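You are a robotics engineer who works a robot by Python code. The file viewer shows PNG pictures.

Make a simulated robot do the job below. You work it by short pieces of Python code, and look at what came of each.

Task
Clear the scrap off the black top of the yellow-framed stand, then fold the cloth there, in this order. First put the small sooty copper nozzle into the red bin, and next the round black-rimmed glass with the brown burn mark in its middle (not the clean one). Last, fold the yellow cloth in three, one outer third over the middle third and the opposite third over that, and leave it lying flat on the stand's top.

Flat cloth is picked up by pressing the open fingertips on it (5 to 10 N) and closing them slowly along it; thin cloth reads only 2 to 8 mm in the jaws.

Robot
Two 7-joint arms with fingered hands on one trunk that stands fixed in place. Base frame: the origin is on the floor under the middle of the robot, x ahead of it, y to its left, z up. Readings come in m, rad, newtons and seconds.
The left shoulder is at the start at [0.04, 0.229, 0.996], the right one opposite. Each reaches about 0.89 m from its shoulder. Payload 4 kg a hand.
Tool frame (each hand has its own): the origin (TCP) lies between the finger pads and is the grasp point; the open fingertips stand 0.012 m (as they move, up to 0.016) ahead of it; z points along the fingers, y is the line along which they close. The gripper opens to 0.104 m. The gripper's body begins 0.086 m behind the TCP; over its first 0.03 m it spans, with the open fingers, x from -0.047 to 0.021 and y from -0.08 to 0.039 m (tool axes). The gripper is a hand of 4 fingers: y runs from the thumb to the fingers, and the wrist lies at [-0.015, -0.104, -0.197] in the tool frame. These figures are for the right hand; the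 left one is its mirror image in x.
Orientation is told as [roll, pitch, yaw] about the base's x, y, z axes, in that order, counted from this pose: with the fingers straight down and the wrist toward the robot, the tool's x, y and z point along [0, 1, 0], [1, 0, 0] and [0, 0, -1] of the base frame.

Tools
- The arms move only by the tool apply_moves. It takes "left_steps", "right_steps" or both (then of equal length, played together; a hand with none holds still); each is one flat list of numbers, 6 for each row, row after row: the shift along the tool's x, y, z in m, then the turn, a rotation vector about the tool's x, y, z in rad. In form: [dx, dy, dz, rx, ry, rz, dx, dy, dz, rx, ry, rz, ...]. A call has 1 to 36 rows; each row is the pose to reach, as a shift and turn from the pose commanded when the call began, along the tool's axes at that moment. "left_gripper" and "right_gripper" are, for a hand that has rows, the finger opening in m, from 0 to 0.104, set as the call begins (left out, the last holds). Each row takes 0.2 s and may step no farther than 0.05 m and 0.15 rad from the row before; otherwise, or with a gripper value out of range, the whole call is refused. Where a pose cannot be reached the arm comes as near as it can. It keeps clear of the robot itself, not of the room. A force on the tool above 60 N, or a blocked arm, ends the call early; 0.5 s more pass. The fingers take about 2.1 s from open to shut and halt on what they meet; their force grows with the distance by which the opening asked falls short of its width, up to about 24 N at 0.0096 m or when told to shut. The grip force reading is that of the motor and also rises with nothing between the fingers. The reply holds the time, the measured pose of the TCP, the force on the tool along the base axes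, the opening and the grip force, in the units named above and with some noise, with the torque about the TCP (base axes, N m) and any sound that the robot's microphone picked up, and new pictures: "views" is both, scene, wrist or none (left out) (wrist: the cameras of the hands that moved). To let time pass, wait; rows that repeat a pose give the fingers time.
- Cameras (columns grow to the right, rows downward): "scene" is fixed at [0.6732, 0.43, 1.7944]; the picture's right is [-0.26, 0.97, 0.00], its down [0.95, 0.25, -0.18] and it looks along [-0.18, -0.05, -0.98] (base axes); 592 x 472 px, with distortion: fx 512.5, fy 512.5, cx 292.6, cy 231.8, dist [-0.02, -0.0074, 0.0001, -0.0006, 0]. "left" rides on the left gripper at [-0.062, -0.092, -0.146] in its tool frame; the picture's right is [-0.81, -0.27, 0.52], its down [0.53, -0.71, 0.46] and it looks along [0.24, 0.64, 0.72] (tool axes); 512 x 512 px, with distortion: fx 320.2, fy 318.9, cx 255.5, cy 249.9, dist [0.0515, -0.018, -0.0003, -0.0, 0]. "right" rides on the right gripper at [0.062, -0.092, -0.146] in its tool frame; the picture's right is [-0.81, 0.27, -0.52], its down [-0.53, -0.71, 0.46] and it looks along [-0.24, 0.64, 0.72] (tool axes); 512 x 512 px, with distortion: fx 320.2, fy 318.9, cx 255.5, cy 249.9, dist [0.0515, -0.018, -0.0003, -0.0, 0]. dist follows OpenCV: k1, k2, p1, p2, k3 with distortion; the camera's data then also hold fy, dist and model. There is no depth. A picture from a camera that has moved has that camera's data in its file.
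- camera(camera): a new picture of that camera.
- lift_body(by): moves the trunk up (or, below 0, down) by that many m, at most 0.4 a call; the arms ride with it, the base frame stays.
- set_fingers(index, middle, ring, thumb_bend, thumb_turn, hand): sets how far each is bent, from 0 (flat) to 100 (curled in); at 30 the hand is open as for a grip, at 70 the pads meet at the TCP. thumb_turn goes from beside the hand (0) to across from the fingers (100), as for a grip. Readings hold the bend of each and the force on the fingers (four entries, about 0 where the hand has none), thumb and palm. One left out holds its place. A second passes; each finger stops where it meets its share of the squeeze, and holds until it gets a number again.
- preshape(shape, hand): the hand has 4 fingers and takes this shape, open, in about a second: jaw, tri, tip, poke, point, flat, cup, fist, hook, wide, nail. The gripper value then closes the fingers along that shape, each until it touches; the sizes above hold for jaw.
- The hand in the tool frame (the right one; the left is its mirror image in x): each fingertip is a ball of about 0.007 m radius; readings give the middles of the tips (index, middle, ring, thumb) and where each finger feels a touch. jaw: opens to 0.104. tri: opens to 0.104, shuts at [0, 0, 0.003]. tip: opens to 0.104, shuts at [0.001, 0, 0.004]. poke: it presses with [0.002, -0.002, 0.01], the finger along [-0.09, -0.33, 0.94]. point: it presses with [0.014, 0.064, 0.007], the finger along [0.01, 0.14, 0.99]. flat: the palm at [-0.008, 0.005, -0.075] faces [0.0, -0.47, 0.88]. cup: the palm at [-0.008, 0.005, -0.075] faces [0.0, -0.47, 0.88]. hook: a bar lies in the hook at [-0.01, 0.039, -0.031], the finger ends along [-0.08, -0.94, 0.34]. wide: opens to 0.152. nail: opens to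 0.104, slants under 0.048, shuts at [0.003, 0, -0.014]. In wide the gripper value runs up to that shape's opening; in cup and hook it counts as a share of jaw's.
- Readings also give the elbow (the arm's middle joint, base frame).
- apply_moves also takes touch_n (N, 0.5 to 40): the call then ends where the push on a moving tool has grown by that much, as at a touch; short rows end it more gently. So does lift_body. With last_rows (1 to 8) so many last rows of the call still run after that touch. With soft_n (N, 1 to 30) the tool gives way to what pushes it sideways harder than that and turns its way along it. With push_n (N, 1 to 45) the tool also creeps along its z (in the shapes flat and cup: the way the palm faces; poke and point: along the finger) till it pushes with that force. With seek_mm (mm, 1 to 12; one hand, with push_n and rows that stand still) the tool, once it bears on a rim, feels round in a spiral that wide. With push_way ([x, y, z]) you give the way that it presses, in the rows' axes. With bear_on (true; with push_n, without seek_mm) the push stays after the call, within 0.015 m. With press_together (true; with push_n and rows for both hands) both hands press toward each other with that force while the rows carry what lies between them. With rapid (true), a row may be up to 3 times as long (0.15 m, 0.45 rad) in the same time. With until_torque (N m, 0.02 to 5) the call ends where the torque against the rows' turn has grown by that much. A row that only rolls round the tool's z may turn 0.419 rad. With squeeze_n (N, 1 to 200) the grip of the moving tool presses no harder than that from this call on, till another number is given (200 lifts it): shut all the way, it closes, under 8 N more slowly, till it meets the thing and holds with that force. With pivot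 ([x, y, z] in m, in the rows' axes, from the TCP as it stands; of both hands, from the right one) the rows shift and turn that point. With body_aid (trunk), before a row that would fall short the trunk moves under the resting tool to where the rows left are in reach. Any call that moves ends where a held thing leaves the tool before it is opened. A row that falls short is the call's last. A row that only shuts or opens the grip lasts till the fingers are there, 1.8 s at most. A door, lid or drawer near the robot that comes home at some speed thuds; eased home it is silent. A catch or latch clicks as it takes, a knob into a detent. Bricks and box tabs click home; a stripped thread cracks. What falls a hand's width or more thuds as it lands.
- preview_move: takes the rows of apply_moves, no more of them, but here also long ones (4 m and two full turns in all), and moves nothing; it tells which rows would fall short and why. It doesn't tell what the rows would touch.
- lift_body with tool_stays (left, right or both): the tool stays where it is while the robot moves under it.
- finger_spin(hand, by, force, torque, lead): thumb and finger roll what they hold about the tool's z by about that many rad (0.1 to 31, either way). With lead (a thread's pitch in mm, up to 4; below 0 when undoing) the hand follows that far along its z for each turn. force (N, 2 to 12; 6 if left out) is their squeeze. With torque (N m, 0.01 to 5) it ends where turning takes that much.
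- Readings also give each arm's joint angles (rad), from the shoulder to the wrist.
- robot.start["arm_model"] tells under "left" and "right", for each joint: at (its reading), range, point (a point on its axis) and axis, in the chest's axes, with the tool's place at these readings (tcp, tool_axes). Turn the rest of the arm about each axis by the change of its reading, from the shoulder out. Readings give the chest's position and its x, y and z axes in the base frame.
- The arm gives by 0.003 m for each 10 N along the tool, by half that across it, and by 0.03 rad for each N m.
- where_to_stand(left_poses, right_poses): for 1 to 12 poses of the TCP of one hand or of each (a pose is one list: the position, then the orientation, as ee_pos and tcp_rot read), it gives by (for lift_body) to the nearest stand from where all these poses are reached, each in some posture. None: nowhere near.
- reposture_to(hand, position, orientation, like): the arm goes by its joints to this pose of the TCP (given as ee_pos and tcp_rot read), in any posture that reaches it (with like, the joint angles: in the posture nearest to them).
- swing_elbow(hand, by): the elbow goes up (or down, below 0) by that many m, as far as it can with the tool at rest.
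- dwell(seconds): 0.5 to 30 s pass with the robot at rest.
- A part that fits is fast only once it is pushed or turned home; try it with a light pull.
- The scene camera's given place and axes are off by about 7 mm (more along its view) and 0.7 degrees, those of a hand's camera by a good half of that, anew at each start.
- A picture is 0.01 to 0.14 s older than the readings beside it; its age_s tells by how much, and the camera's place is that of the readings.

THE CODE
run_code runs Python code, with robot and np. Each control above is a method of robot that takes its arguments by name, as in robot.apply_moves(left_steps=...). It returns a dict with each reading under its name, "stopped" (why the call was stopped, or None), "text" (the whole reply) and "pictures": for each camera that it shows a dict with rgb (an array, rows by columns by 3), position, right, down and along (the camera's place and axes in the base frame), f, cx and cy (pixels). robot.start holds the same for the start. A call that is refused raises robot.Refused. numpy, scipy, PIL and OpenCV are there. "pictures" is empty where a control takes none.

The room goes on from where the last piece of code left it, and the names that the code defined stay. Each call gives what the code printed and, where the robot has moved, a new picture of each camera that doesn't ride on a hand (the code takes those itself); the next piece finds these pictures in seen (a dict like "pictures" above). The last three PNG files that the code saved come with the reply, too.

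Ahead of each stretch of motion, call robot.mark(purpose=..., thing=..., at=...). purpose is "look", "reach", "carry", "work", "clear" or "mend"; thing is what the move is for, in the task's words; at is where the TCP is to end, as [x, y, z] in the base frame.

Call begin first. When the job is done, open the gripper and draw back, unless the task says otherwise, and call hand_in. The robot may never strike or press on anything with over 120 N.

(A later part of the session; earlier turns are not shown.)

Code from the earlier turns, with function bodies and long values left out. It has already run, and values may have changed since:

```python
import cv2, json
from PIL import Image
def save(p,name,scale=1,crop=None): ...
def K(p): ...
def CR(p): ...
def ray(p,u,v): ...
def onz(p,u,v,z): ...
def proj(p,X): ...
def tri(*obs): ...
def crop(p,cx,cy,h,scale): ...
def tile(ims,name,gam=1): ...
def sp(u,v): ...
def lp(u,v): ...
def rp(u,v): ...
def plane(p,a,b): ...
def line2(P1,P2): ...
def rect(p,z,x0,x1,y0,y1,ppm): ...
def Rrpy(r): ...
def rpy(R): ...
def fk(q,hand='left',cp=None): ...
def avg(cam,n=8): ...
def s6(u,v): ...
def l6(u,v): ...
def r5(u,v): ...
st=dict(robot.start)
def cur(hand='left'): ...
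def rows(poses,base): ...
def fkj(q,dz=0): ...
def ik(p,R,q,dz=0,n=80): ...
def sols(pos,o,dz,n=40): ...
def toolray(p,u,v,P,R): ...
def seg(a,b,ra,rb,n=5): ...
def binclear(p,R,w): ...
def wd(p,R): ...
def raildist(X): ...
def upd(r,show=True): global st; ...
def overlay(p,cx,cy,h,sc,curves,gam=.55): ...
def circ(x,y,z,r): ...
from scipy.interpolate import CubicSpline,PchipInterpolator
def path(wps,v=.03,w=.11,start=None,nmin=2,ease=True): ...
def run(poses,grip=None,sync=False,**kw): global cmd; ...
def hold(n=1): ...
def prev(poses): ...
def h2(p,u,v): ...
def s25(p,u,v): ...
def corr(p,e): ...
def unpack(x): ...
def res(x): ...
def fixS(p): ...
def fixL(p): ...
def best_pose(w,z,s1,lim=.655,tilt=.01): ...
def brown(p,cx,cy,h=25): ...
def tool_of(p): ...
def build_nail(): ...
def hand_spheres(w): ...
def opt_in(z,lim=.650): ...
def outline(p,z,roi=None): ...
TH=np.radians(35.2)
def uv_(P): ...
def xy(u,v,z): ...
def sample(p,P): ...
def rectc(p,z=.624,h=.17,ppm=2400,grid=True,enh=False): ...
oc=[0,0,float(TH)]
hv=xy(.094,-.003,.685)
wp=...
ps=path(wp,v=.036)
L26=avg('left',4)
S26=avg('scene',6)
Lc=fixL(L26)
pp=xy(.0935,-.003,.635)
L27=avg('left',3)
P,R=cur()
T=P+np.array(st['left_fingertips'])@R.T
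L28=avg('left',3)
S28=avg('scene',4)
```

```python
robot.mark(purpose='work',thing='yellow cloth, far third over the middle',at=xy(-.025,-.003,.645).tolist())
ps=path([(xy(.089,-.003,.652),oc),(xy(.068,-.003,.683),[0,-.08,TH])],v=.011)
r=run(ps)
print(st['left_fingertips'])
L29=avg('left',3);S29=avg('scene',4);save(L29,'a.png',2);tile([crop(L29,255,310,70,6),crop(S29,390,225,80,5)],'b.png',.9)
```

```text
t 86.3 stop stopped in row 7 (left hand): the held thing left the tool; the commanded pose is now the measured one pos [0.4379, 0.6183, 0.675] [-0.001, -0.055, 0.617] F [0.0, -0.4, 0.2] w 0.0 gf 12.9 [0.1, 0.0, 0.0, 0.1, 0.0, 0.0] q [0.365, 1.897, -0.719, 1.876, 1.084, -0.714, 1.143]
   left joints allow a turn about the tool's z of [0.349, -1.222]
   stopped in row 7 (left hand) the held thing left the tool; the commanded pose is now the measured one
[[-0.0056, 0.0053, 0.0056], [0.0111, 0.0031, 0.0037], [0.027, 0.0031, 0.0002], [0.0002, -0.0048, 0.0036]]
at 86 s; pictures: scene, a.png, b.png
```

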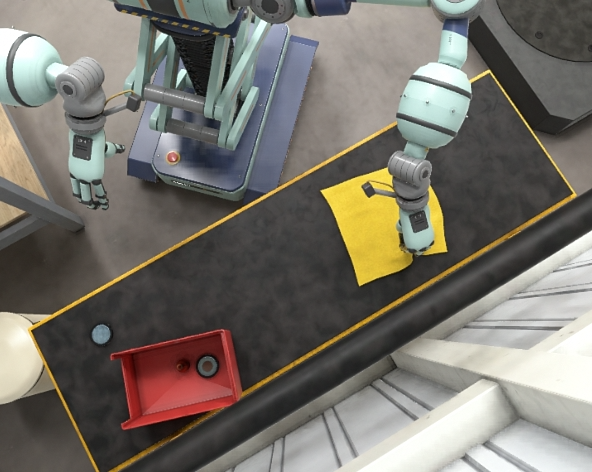

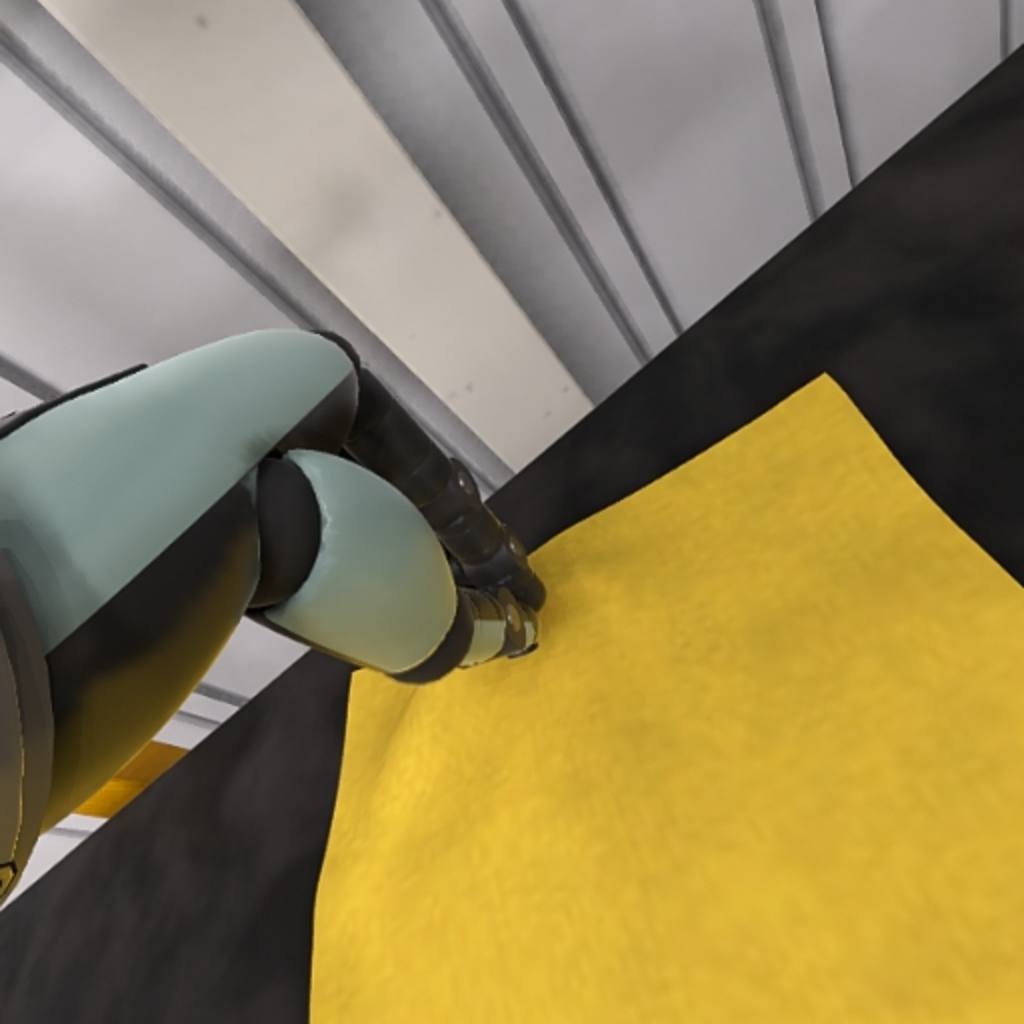

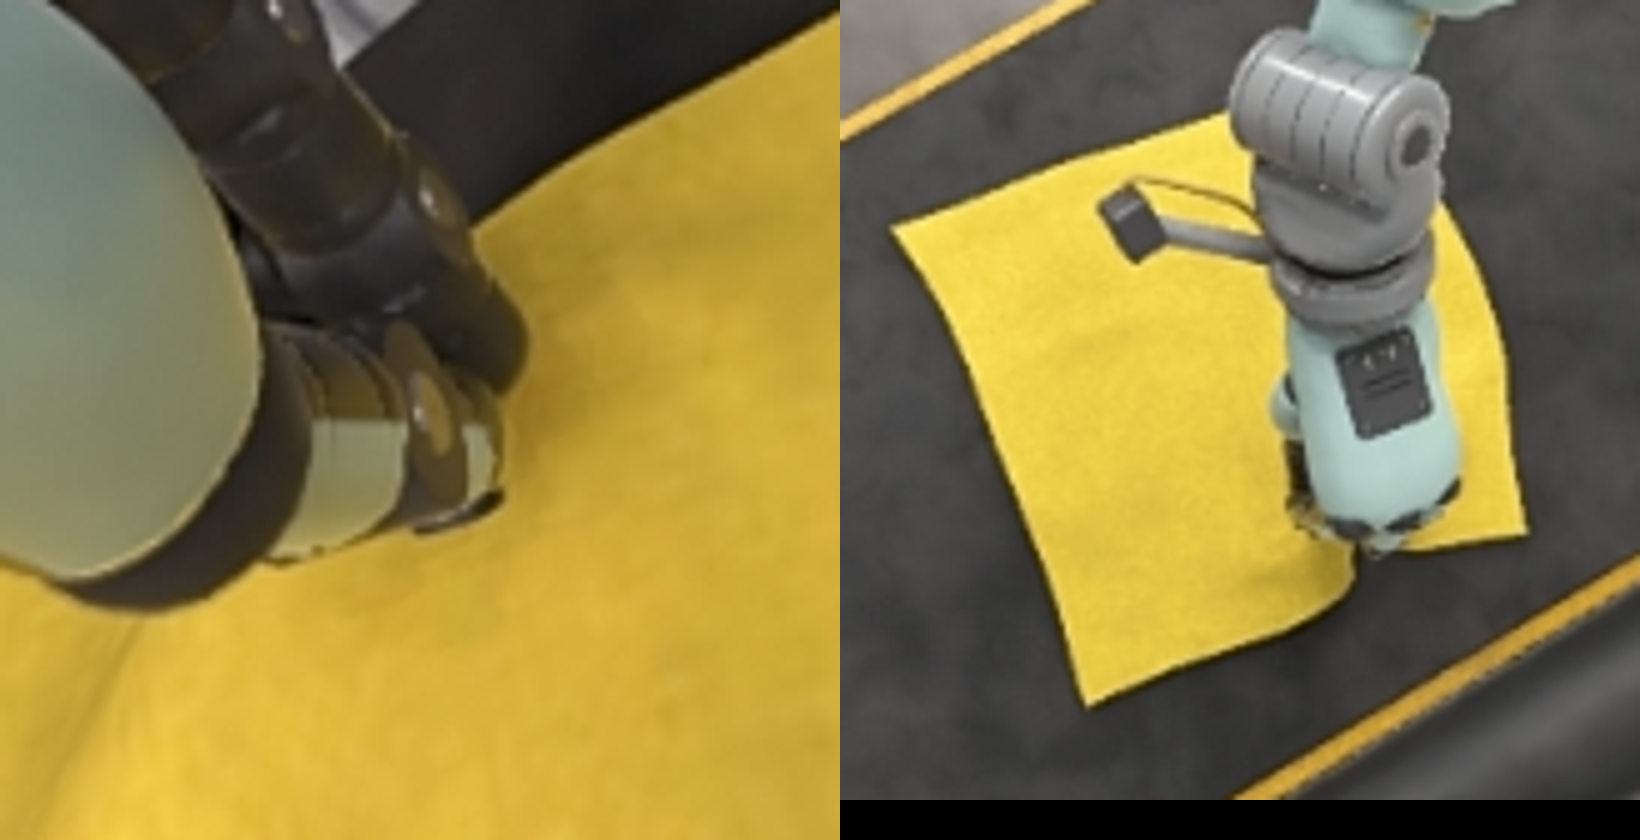

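```python
L29=avg('left',6);S29=avg('scene',10)
tile([rectc(fixS(S29),enh=False),rectc(fixL(L29),enh=True)],'a.png')
tile([crop(S29,410,255,40,12)],'b.png',1.3)
P,R=cur();T=P+np.array(st['left_fingertips'])@R.T;print(uv_(T),T[:,2]);print((proj(fixS(S29),T)-[370,215]+.5)*12)
```

```text
[[ 0.0744 -0.0085]
 [ 0.0721  0.0082]
 [ 0.0719  0.0241]
 [ 0.0642 -0.0027]] [0.6697 0.6715 0.6749 0.6711]
[[381.03   375.2028]
 [460.8319 331.2126]
 [543.2548 297.6497]
 [390.2486 312.6053]]
at 86 s; pictures: a.png, b.png
```

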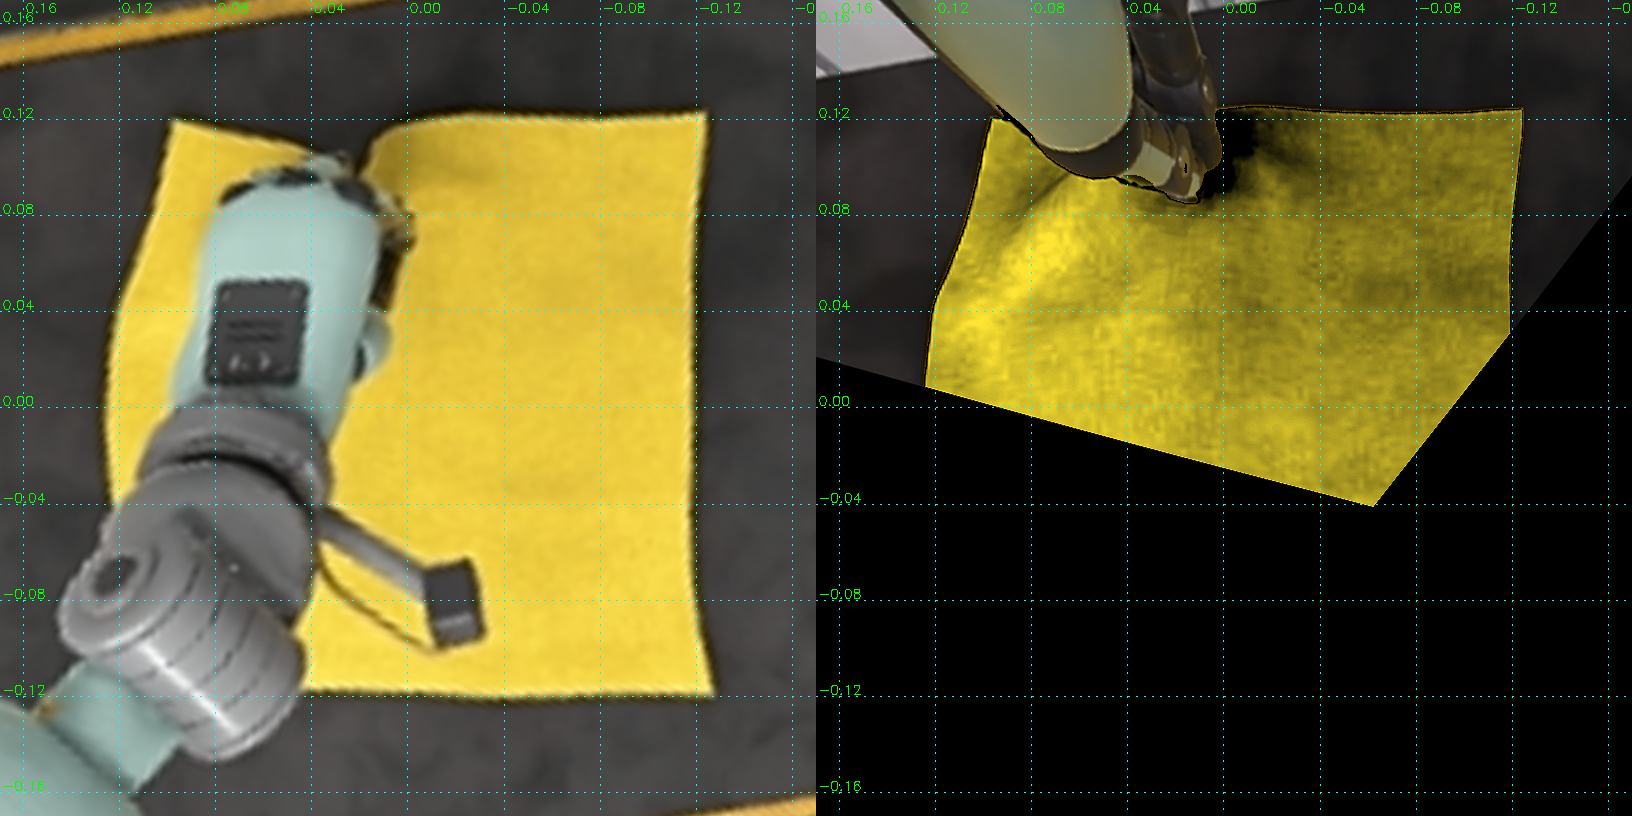

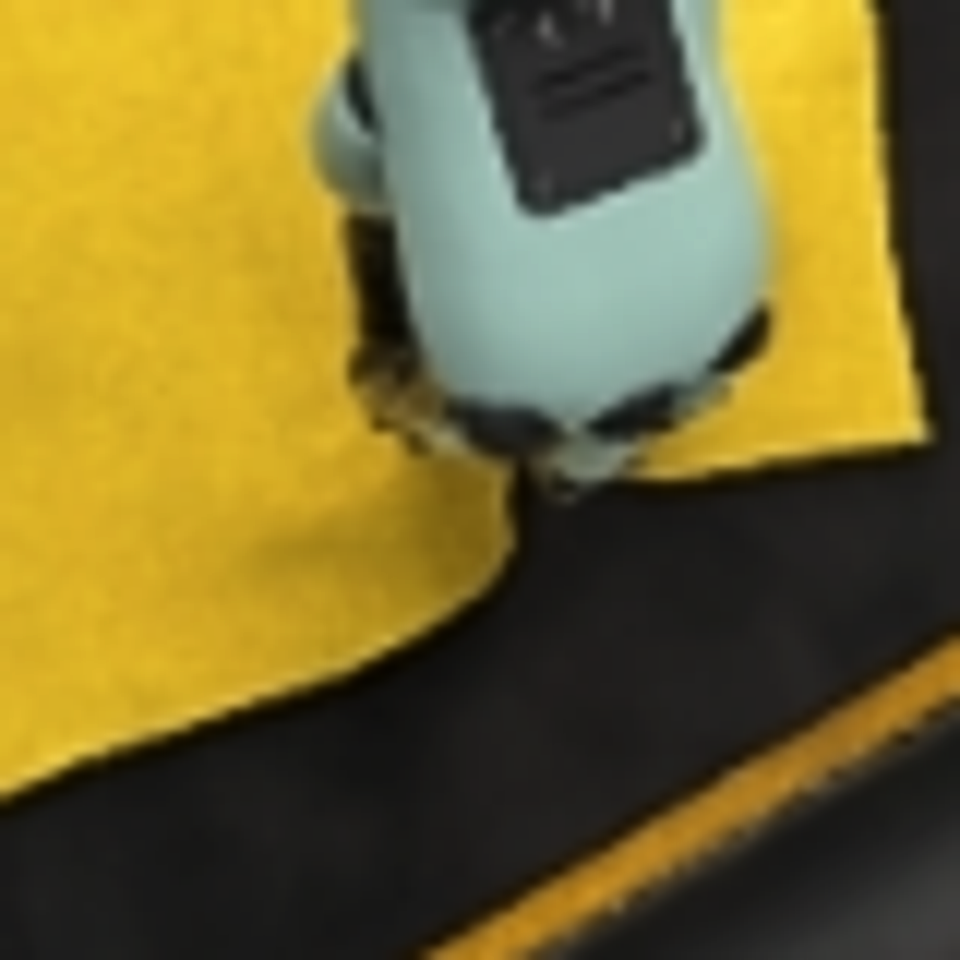

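```python
robot.mark(purpose='mend',thing='yellow cloth, far edge (slipped out)',at=list(st['left_ee_pos']))
r=run(hold(1),grip=.06,squeeze_n=200)
L30=avg('left',5);S30=avg('scene',8)
tile([rectc(fixS(S30),enh=False),rectc(fixL(L30),enh=True)],'a.png');save(L30,'b.png',2)
```

```text
t 87.7 stop None pos [0.4377, 0.6184, 0.6754] [-0.001, -0.055, 0.617] F [0.1, -0.1, 0.5] w 0.0579 gf 0.0 [0.0, 0.0, 0.0, 0.0, 0.1, 0.1] q [0.365, 1.897, -0.719, 1.876, 1.084, -0.714, 1.143]
   left_mean force [-0.12, 0.0, 0.0]
   right_mean force [0.24, -0.2, -0.12]
   left joints allow a turn about the tool's z of [0.349, -1.222]
at 88 s; pictures: scene, a.png, b.png
```

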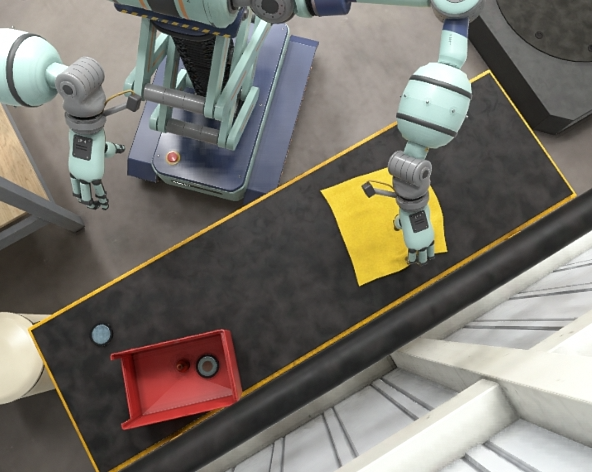

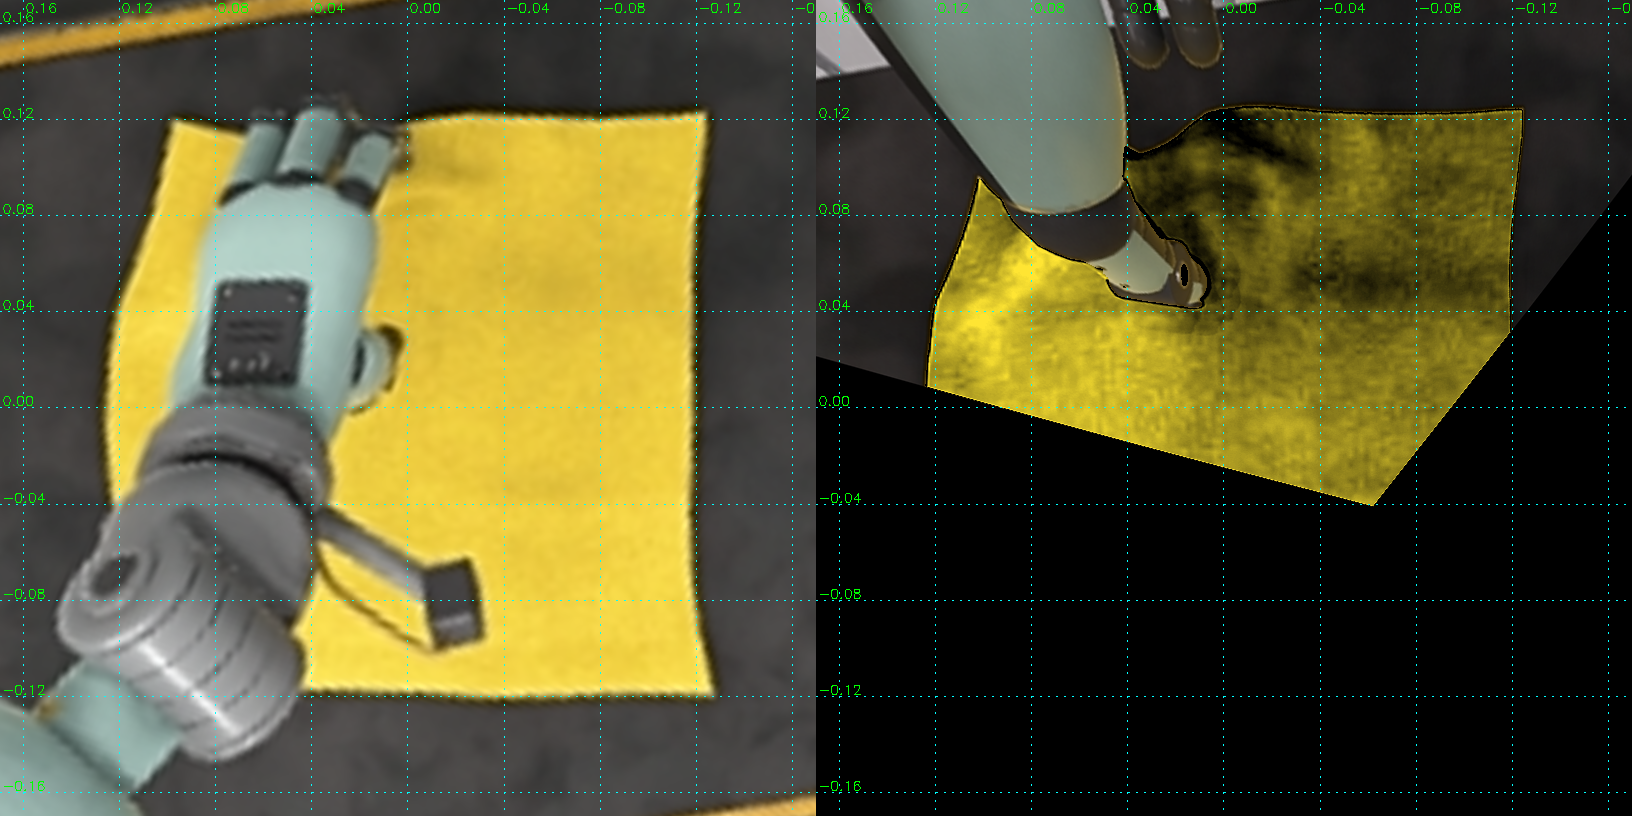

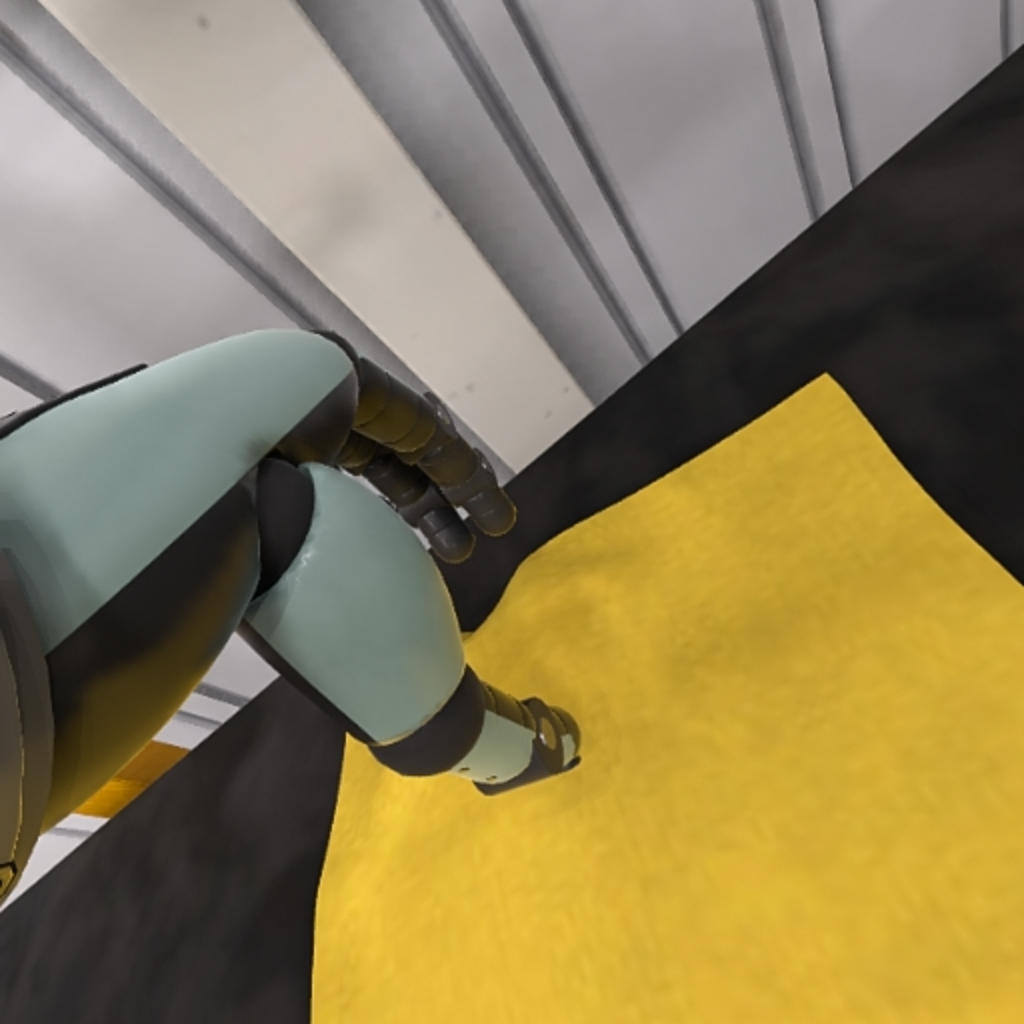

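```python
Lc=fixL(L30);Sc=fixS(S29)
cv=[]
cols=[(255,0,0),(0,255,0),(0,255,255),(255,0,255),(255,255,255),(0,0,255),(255,128,0)]
pts_=[(640,490),(575,524),(530,555),(515,575),(500,605),(478,630),(464,633)]
for (u,v),col in zip(pts_,cols):
    X=np.array([onz(Lc,u/2-.5,v/2-.5,z) for z in (.624,.634,.644,.654)]);print((u,v),uv_(X).round(3).tolist())
    cv.append((X,col))
    for x in X: cv.append((circ(x[0],x[1],x[2],.0004),col))
tile([overlay(Sc,408,258,22,22,cv,1)],'a.png')
tile([crop(L30,260,310,60,8)],'b.png',1.5)
```

```text
(640, 490) [[0.124, -0.049], [0.115, -0.05], [0.107, -0.051], [0.099, -0.052]]
(575, 524) [[0.126, -0.02], [0.118, -0.023], [0.11, -0.025], [0.101, -0.027]]
(530, 555) [[0.125, 0.002], [0.117, -0.002], [0.108, -0.005], [0.1, -0.009]]
(515, 575) [[0.12, 0.011], [0.112, 0.007], [0.104, 0.003], [0.096, -0.001]]
(500, 605) [[0.111, 0.021], [0.104, 0.016], [0.096, 0.012], [0.089, 0.007]]
(478, 630) [[0.106, 0.033], [0.099, 0.028], [0.092, 0.023], [0.085, 0.017]]
(464, 633) [[0.109, 0.039], [0.101, 0.034], [0.094, 0.028], [0.086, 0.023]]
at 88 s; pictures: a.png, b.png
```

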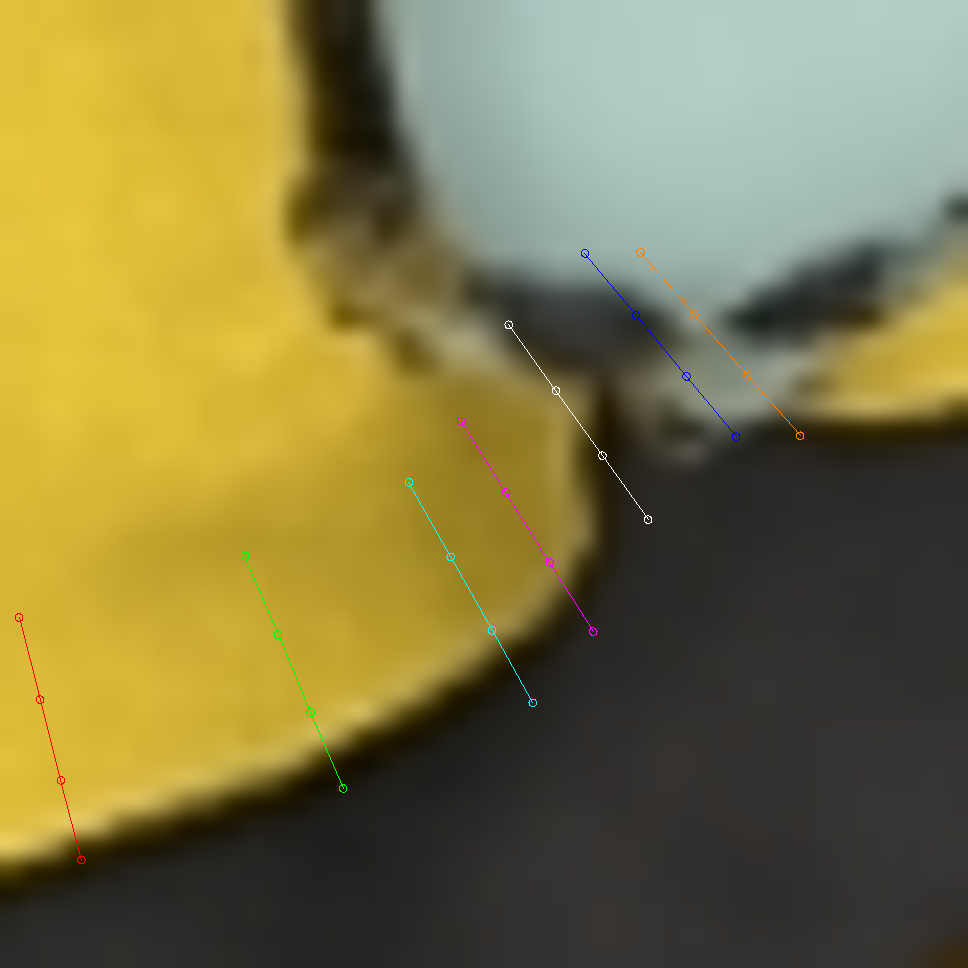

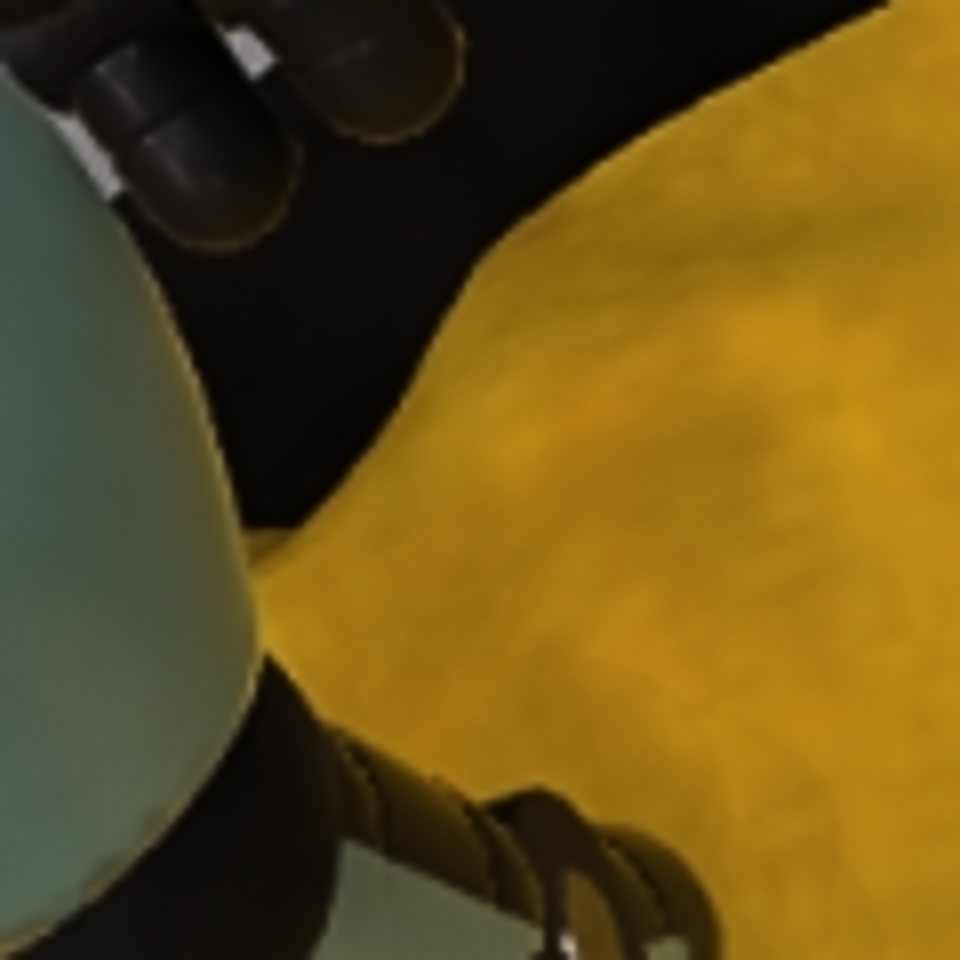

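```python
import time
import scipy.sparse as sps
class Cloth:
    def __init__(s,N=13,L=.24,Lg=.011,shear=1.,mu=.8):
        s.N=N;h=L/(N-1);s.h=h;g=np.linspace(-L/2,L/2,N);UU,VV=np.meshgrid(g,g,indexing='ij')
        s.X0=np.c_[UU.ravel(),VV.ravel(),np.zeros(N*N)];s.X=s.X0.copy();s.V=np.zeros_like(s.X);s.mu=mu
        ix=lambda i,j:i*N+j;T=[]
        for i in range(N-1):
            for j in range(N-1): T+=[(ix(i,j),ix(i+1,j),ix(i+1,j+1)),(ix(i,j),ix(i+1,j+1),ix(i,j+1))]
        s.T=np.array(T);ed={}
        for t in T:
            for k in range(3): ed.setdefault(tuple(sorted((t[k],t[(k+1)%3]))),[]).append(t[(k+2)%3])
        s.E=np.array(list(ed));s.l0=np.linalg.norm(s.X0[s.E[:,0]]-s.X0[s.E[:,1]],axis=1)
        s.k=np.where(s.l0>1.1*h,shear,1.)*8e5
        s.D=sps.csr_matrix((np.r_[np.ones(len(s.E)),-np.ones(len(s.E))],(np.r_[np.arange(len(s.E)),np.arange(len(s.E))],np.r_[s.E[:,1],s.E[:,0]])),shape=(len(s.E),N*N));s.Dt=s.D.T.tocsr()
        Q=np.zeros((N*N,N*N))
        cot=lambda a,b:a@b/np.linalg.norm(np.cross(a,b))
        for (a,b),o in ed.items():
            if len(o)==2:
                x0,x1,x2,x3=s.X0[[a,b,o[0],o[1]]];e0=x1-x0
                c01,c02,c03,c04=cot(e0,x2-x0),cot(e0,x3-x0),cot(-e0,x2-x1),cot(-e0,x3-x1)
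                Kv=np.array([c03+c04,c01+c02,-c01-c03,-c02-c04]);idx=[a,b,o[0],o[1]];Q[np.ix_(idx,idx)]+=np.outer(Kv,Kv)/(h*h)
        s.Q=sps.csr_matrix(Q*9.81*Lg**3/(h*h))
    def run(s,T,grip=None,dt=3e-4):
        n=int(T/dt)
        for it in range(n):
            d=s.D@s.X;l=np.sqrt((d*d).sum(1));e=d/l[:,None];f=s.k*(l-s.l0)+40*((s.D@s.V)*e).sum(1)
            a=-(s.Dt@(e*f[:,None]))-s.Q@(s.X+.003*s.V)-4*s.V;a[:,2]-=9.81
            s.V+=dt*a
            pen=np.maximum(0,-(s.X[:,2]/dt+s.V[:,2]));s.V[:,2]+=pen
            vt=np.hypot(s.V[:,0],s.V[:,1])+1e-12;s.V[:,:2]*=np.maximum(0,1-s.mu*pen/vt)[:,None]
            if grip is not None:
                idx,fn=grip;s.V[idx]=(fn((it+1)/n)-s.X[idx])/dt
            s.X+=dt*s.V
    def node(s,u,v): return int(np.argmin(np.linalg.norm(s.X0[:,:2]-[u,v],axis=1)))
    def carry(s,idx,wps,T=1.5):
        c=s.X[idx].mean(0);off=s.X[idx]-c;W=np.vstack([c,wps]);t=np.r_[0,np.cumsum(np.linalg.norm(np.diff(W,axis=0),axis=1))];f=PchipInterpolator(t/t[-1],W);tab=f(np.linspace(0,1,2001))
        s.run(T,(idx,lambda x:tab[int(x*2000)]*(1-(x*2000%1))+tab[min(2000,int(x*2000)+1)]*(x*2000%1)+off));s.run(.2,(idx,lambda x:W[-1]+off));s.run(.5)
    def draw(s,lab='',ppm=1000):
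        im=np.full((320,320,3),40,np.uint8);px=lambda X:np.c_[160-X[:,1]*ppm,160-X[:,0]*ppm].astype(np.int32)
        key=np.abs(s.X0[s.T].mean(1)[:,0])
        for t in s.T[np.argsort(key)]:
            X=s.X[t];nz=np.cross(X[1]-X[0],X[2]-X[0])[2];b=int(min(255,170+X[:,2].mean()*4000))
            cv2.fillConvexPoly(im,px(X),(b,b,40) if nz>0 else (60,b,b));cv2.polylines(im,[px(X)],True,(90,90,90),1)
        for u in (-.04,.04): cv2.line(im,(0,int(160-u*ppm)),(320,int(160-u*ppm)),(255,0,0),1)
        cv2.putText(im,lab+' h%.0f'%(s.X[:,2].max()*1000),(3,14),0,.45,(255,255,255),1);return im
t0=time.time();ims=[]
for Lg in (.007,.011,.015):
    row=[]
    c=Cloth(Lg=Lg);c.carry([c.node(.12,0),c.node(.12,.02)],[[.095,.01,.01],[.075,.01,.045]],.7);row.append(c.draw('try Lg%g'%Lg))
    c=Cloth(Lg=Lg);c.carry([c.node(.12,v) for v in (-.02,0,.02)],[[.09,0,.05],[.03,0,.07],[-.02,0,.045],[-.036,0,.015]]);row.append(c.draw('mid high'))
    c=Cloth(Lg=Lg);c.carry([c.node(.12,v) for v in (-.02,0,.02)],[[.10,0,.02],[.03,0,.025],[-.038,0,.015]]);row.append(c.draw('mid low'))
    c=Cloth(Lg=Lg);c.carry([c.node(.12,v) for v in (.1,.08)],[[.09,.09,.04],[.03,.09,.055],[-.036,.09,.015]]);row.append(c.draw('corner A'))
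    c.carry([c.node(.12,v) for v in (-.1,)],[[.06,-.085,.04],[.02,-.095,.05],[-.036,-.10,.015]]);row.append(c.draw('then B'))
    ims.append(np.hstack(row))
Image.fromarray(np.vstack(ims)).save('a.png');print(time.time()-t0)
```

```text
40.2116379737854
at 88 s; pictures: a.png
```

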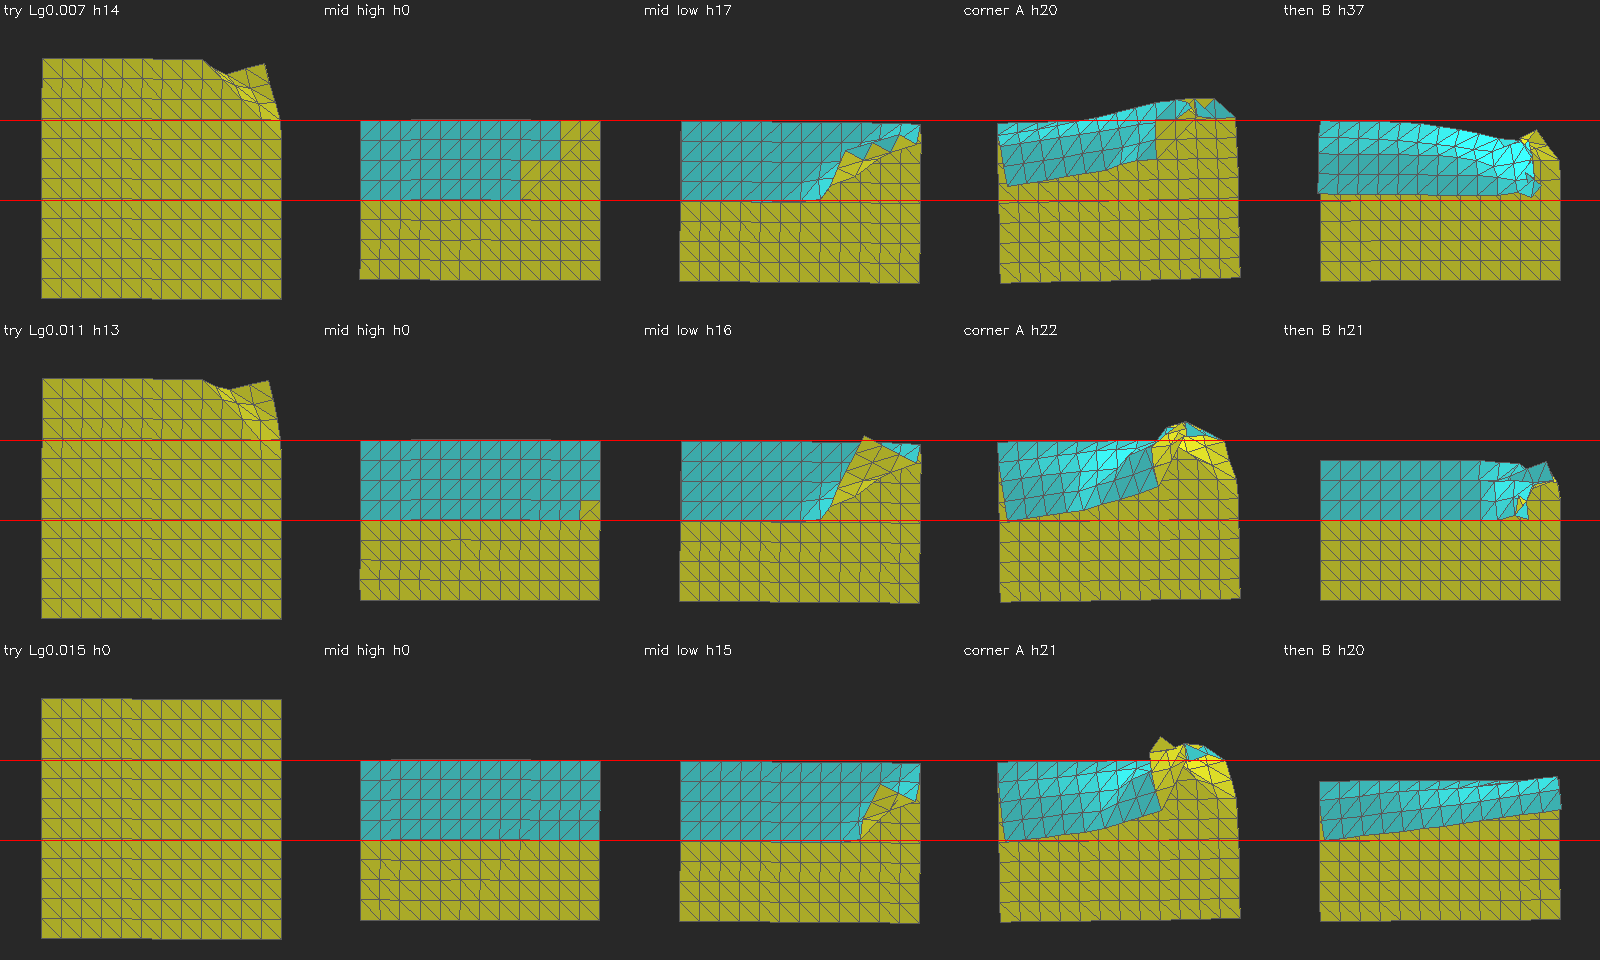

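```python
t0=time.time();ims=[]
for Lg,sh in ((.011,.03),(.011,.005),(.011,.001),(.007,.005)):
    row=[];mk=lambda:Cloth(Lg=Lg,shear=sh)
    c=mk();c.carry([c.node(.12,0),c.node(.12,.02)],[[.095,.01,.01],[.075,.01,.045]],.7);row.append(c.draw('try Lg%g sh%g'%(Lg,sh)))
    c=mk();c.carry([c.node(.12,-.12)],[[.13,-.135,.015],[.135,-.17,.03]],.9);row.append(c.draw('drag'))
    c=mk();c.carry([c.node(.12,v) for v in (-.02,0,.02)],[[.09,0,.05],[.03,0,.07],[-.02,0,.045],[-.036,0,.015]]);row.append(c.draw('mid high'))
    c=mk();c.carry([c.node(.12,v) for v in (-.02,0,.02)],[[.09,0,.06],[.02,0,.10],[-.035,0,.09],[-.04,0,.045],[-.038,0,.015]],2);row.append(c.draw('mid higher'))
    c=mk();c.carry([c.node(.12,v) for v in (.1,.08)],[[.09,.09,.05],[.03,.09,.075],[-.036,.09,.015]]);row.append(c.draw('corner A'))
    ims.append(np.hstack(row))
Image.fromarray(np.vstack(ims)).save('a.png');print(time.time()-t0)
```

```text
53.650686740875244
at 88 s; pictures: a.png
```

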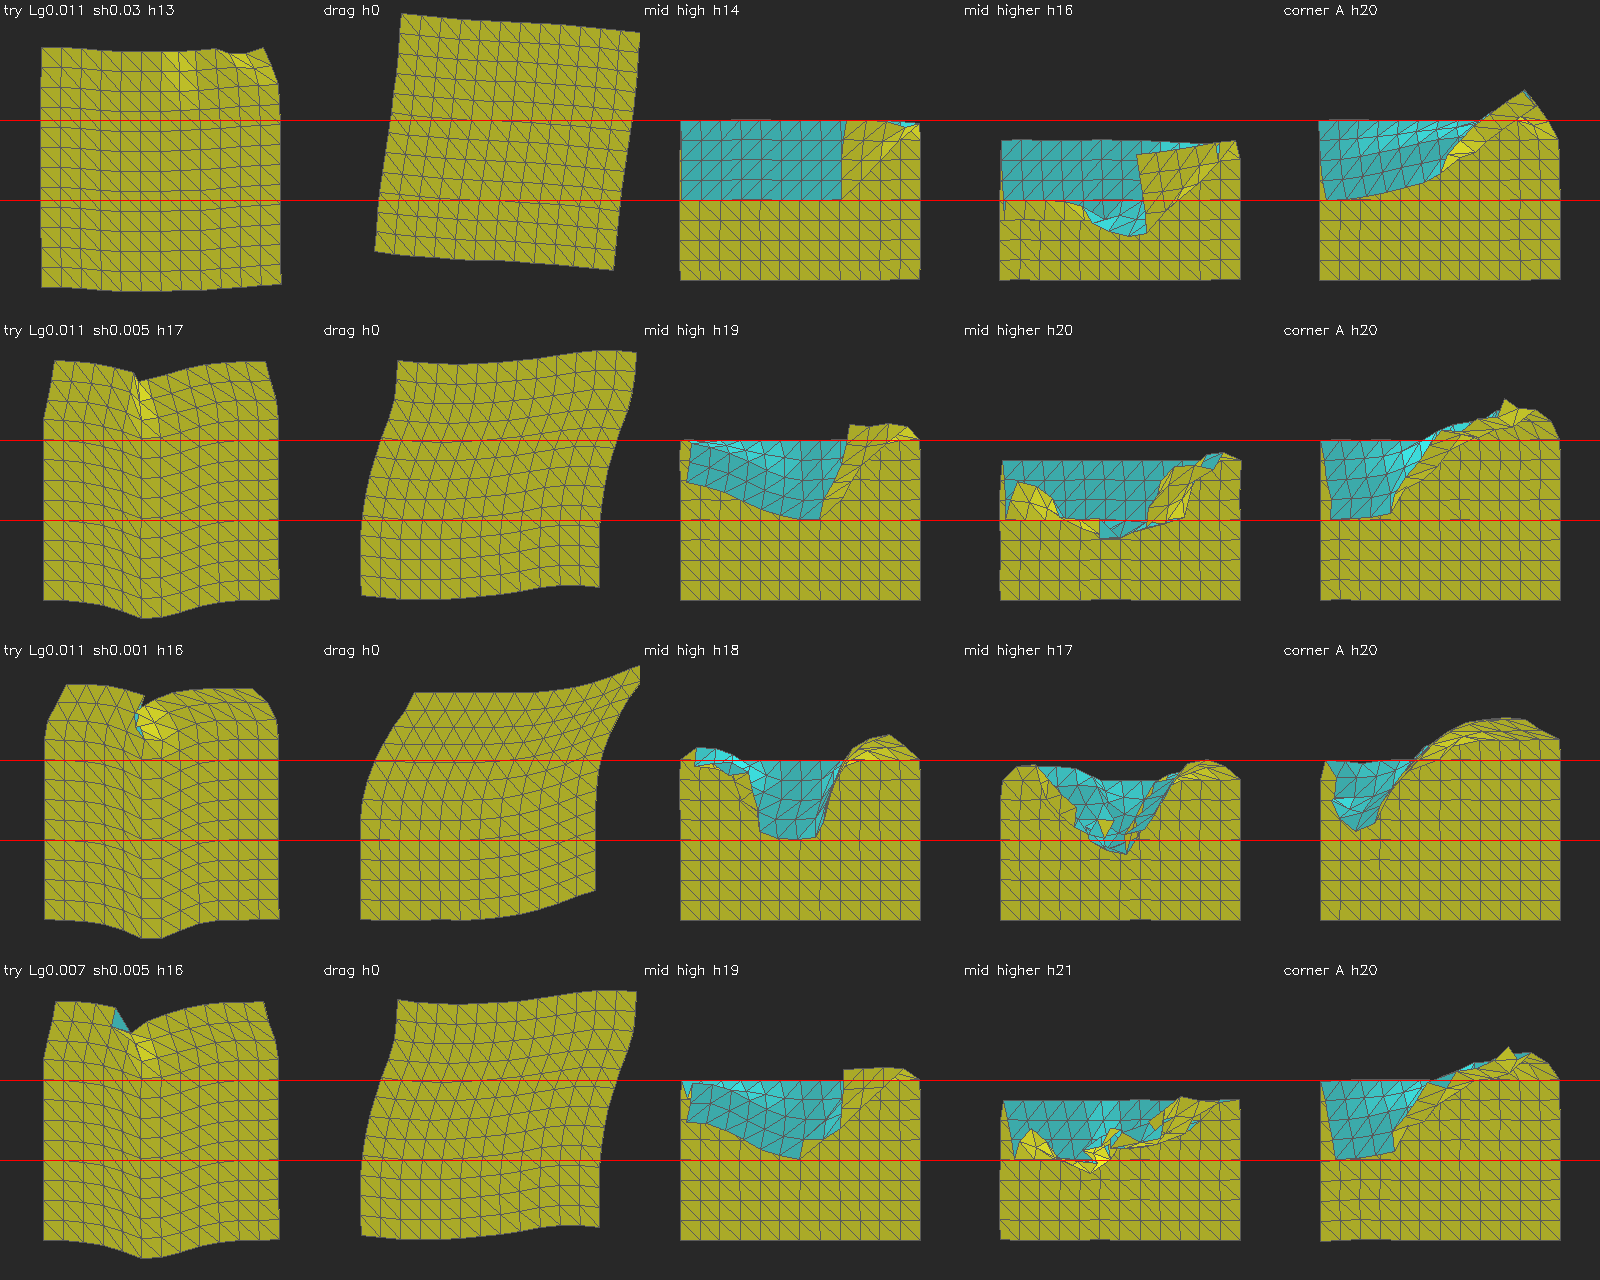

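```python
import os;print(os.cpu_count())
def err(c,uf=.04):
    I=c.X0.copy();m=I[:,0]>uf;I[m,0]=2*uf-I[m,0];d=np.linalg.norm((c.X-I)[:,:2],axis=1);return d.max()
t0=time.time();ims=[]
arcs={'circ':[[.10,.052],[.04,.078],[-.018,.053],[-.037,.015]],'tri':[[.09,.035],[.04,.068],[-.005,.045],[-.037,.015]],'over':[[.11,.055],[.06,.09],[-.01,.085],[-.045,.05],[-.04,.015]]}
for Lg,sh in ((.011,.03),(.009,.15)):
  for an,arc in arcs.items():
    row=[]
    for v0 in (.0,-.02,-.04,-.06):
        c=Cloth(Lg=Lg,shear=sh);c.carry([c.node(.12,v0+v) for v in (-.02,0,.02)],[[u,v0,z] for u,z in arc],1.3);row.append(c.draw('%s v%g sh%g e%.0f'%(an,v0,sh,err(c)*1000))[20:300])
    ims.append(np.hstack(row))
Image.fromarray(np.vstack(ims)).save('a.png');print(time.time()-t0)
```

```text
2
74.45351767539978
at 88 s; pictures: a.png
```

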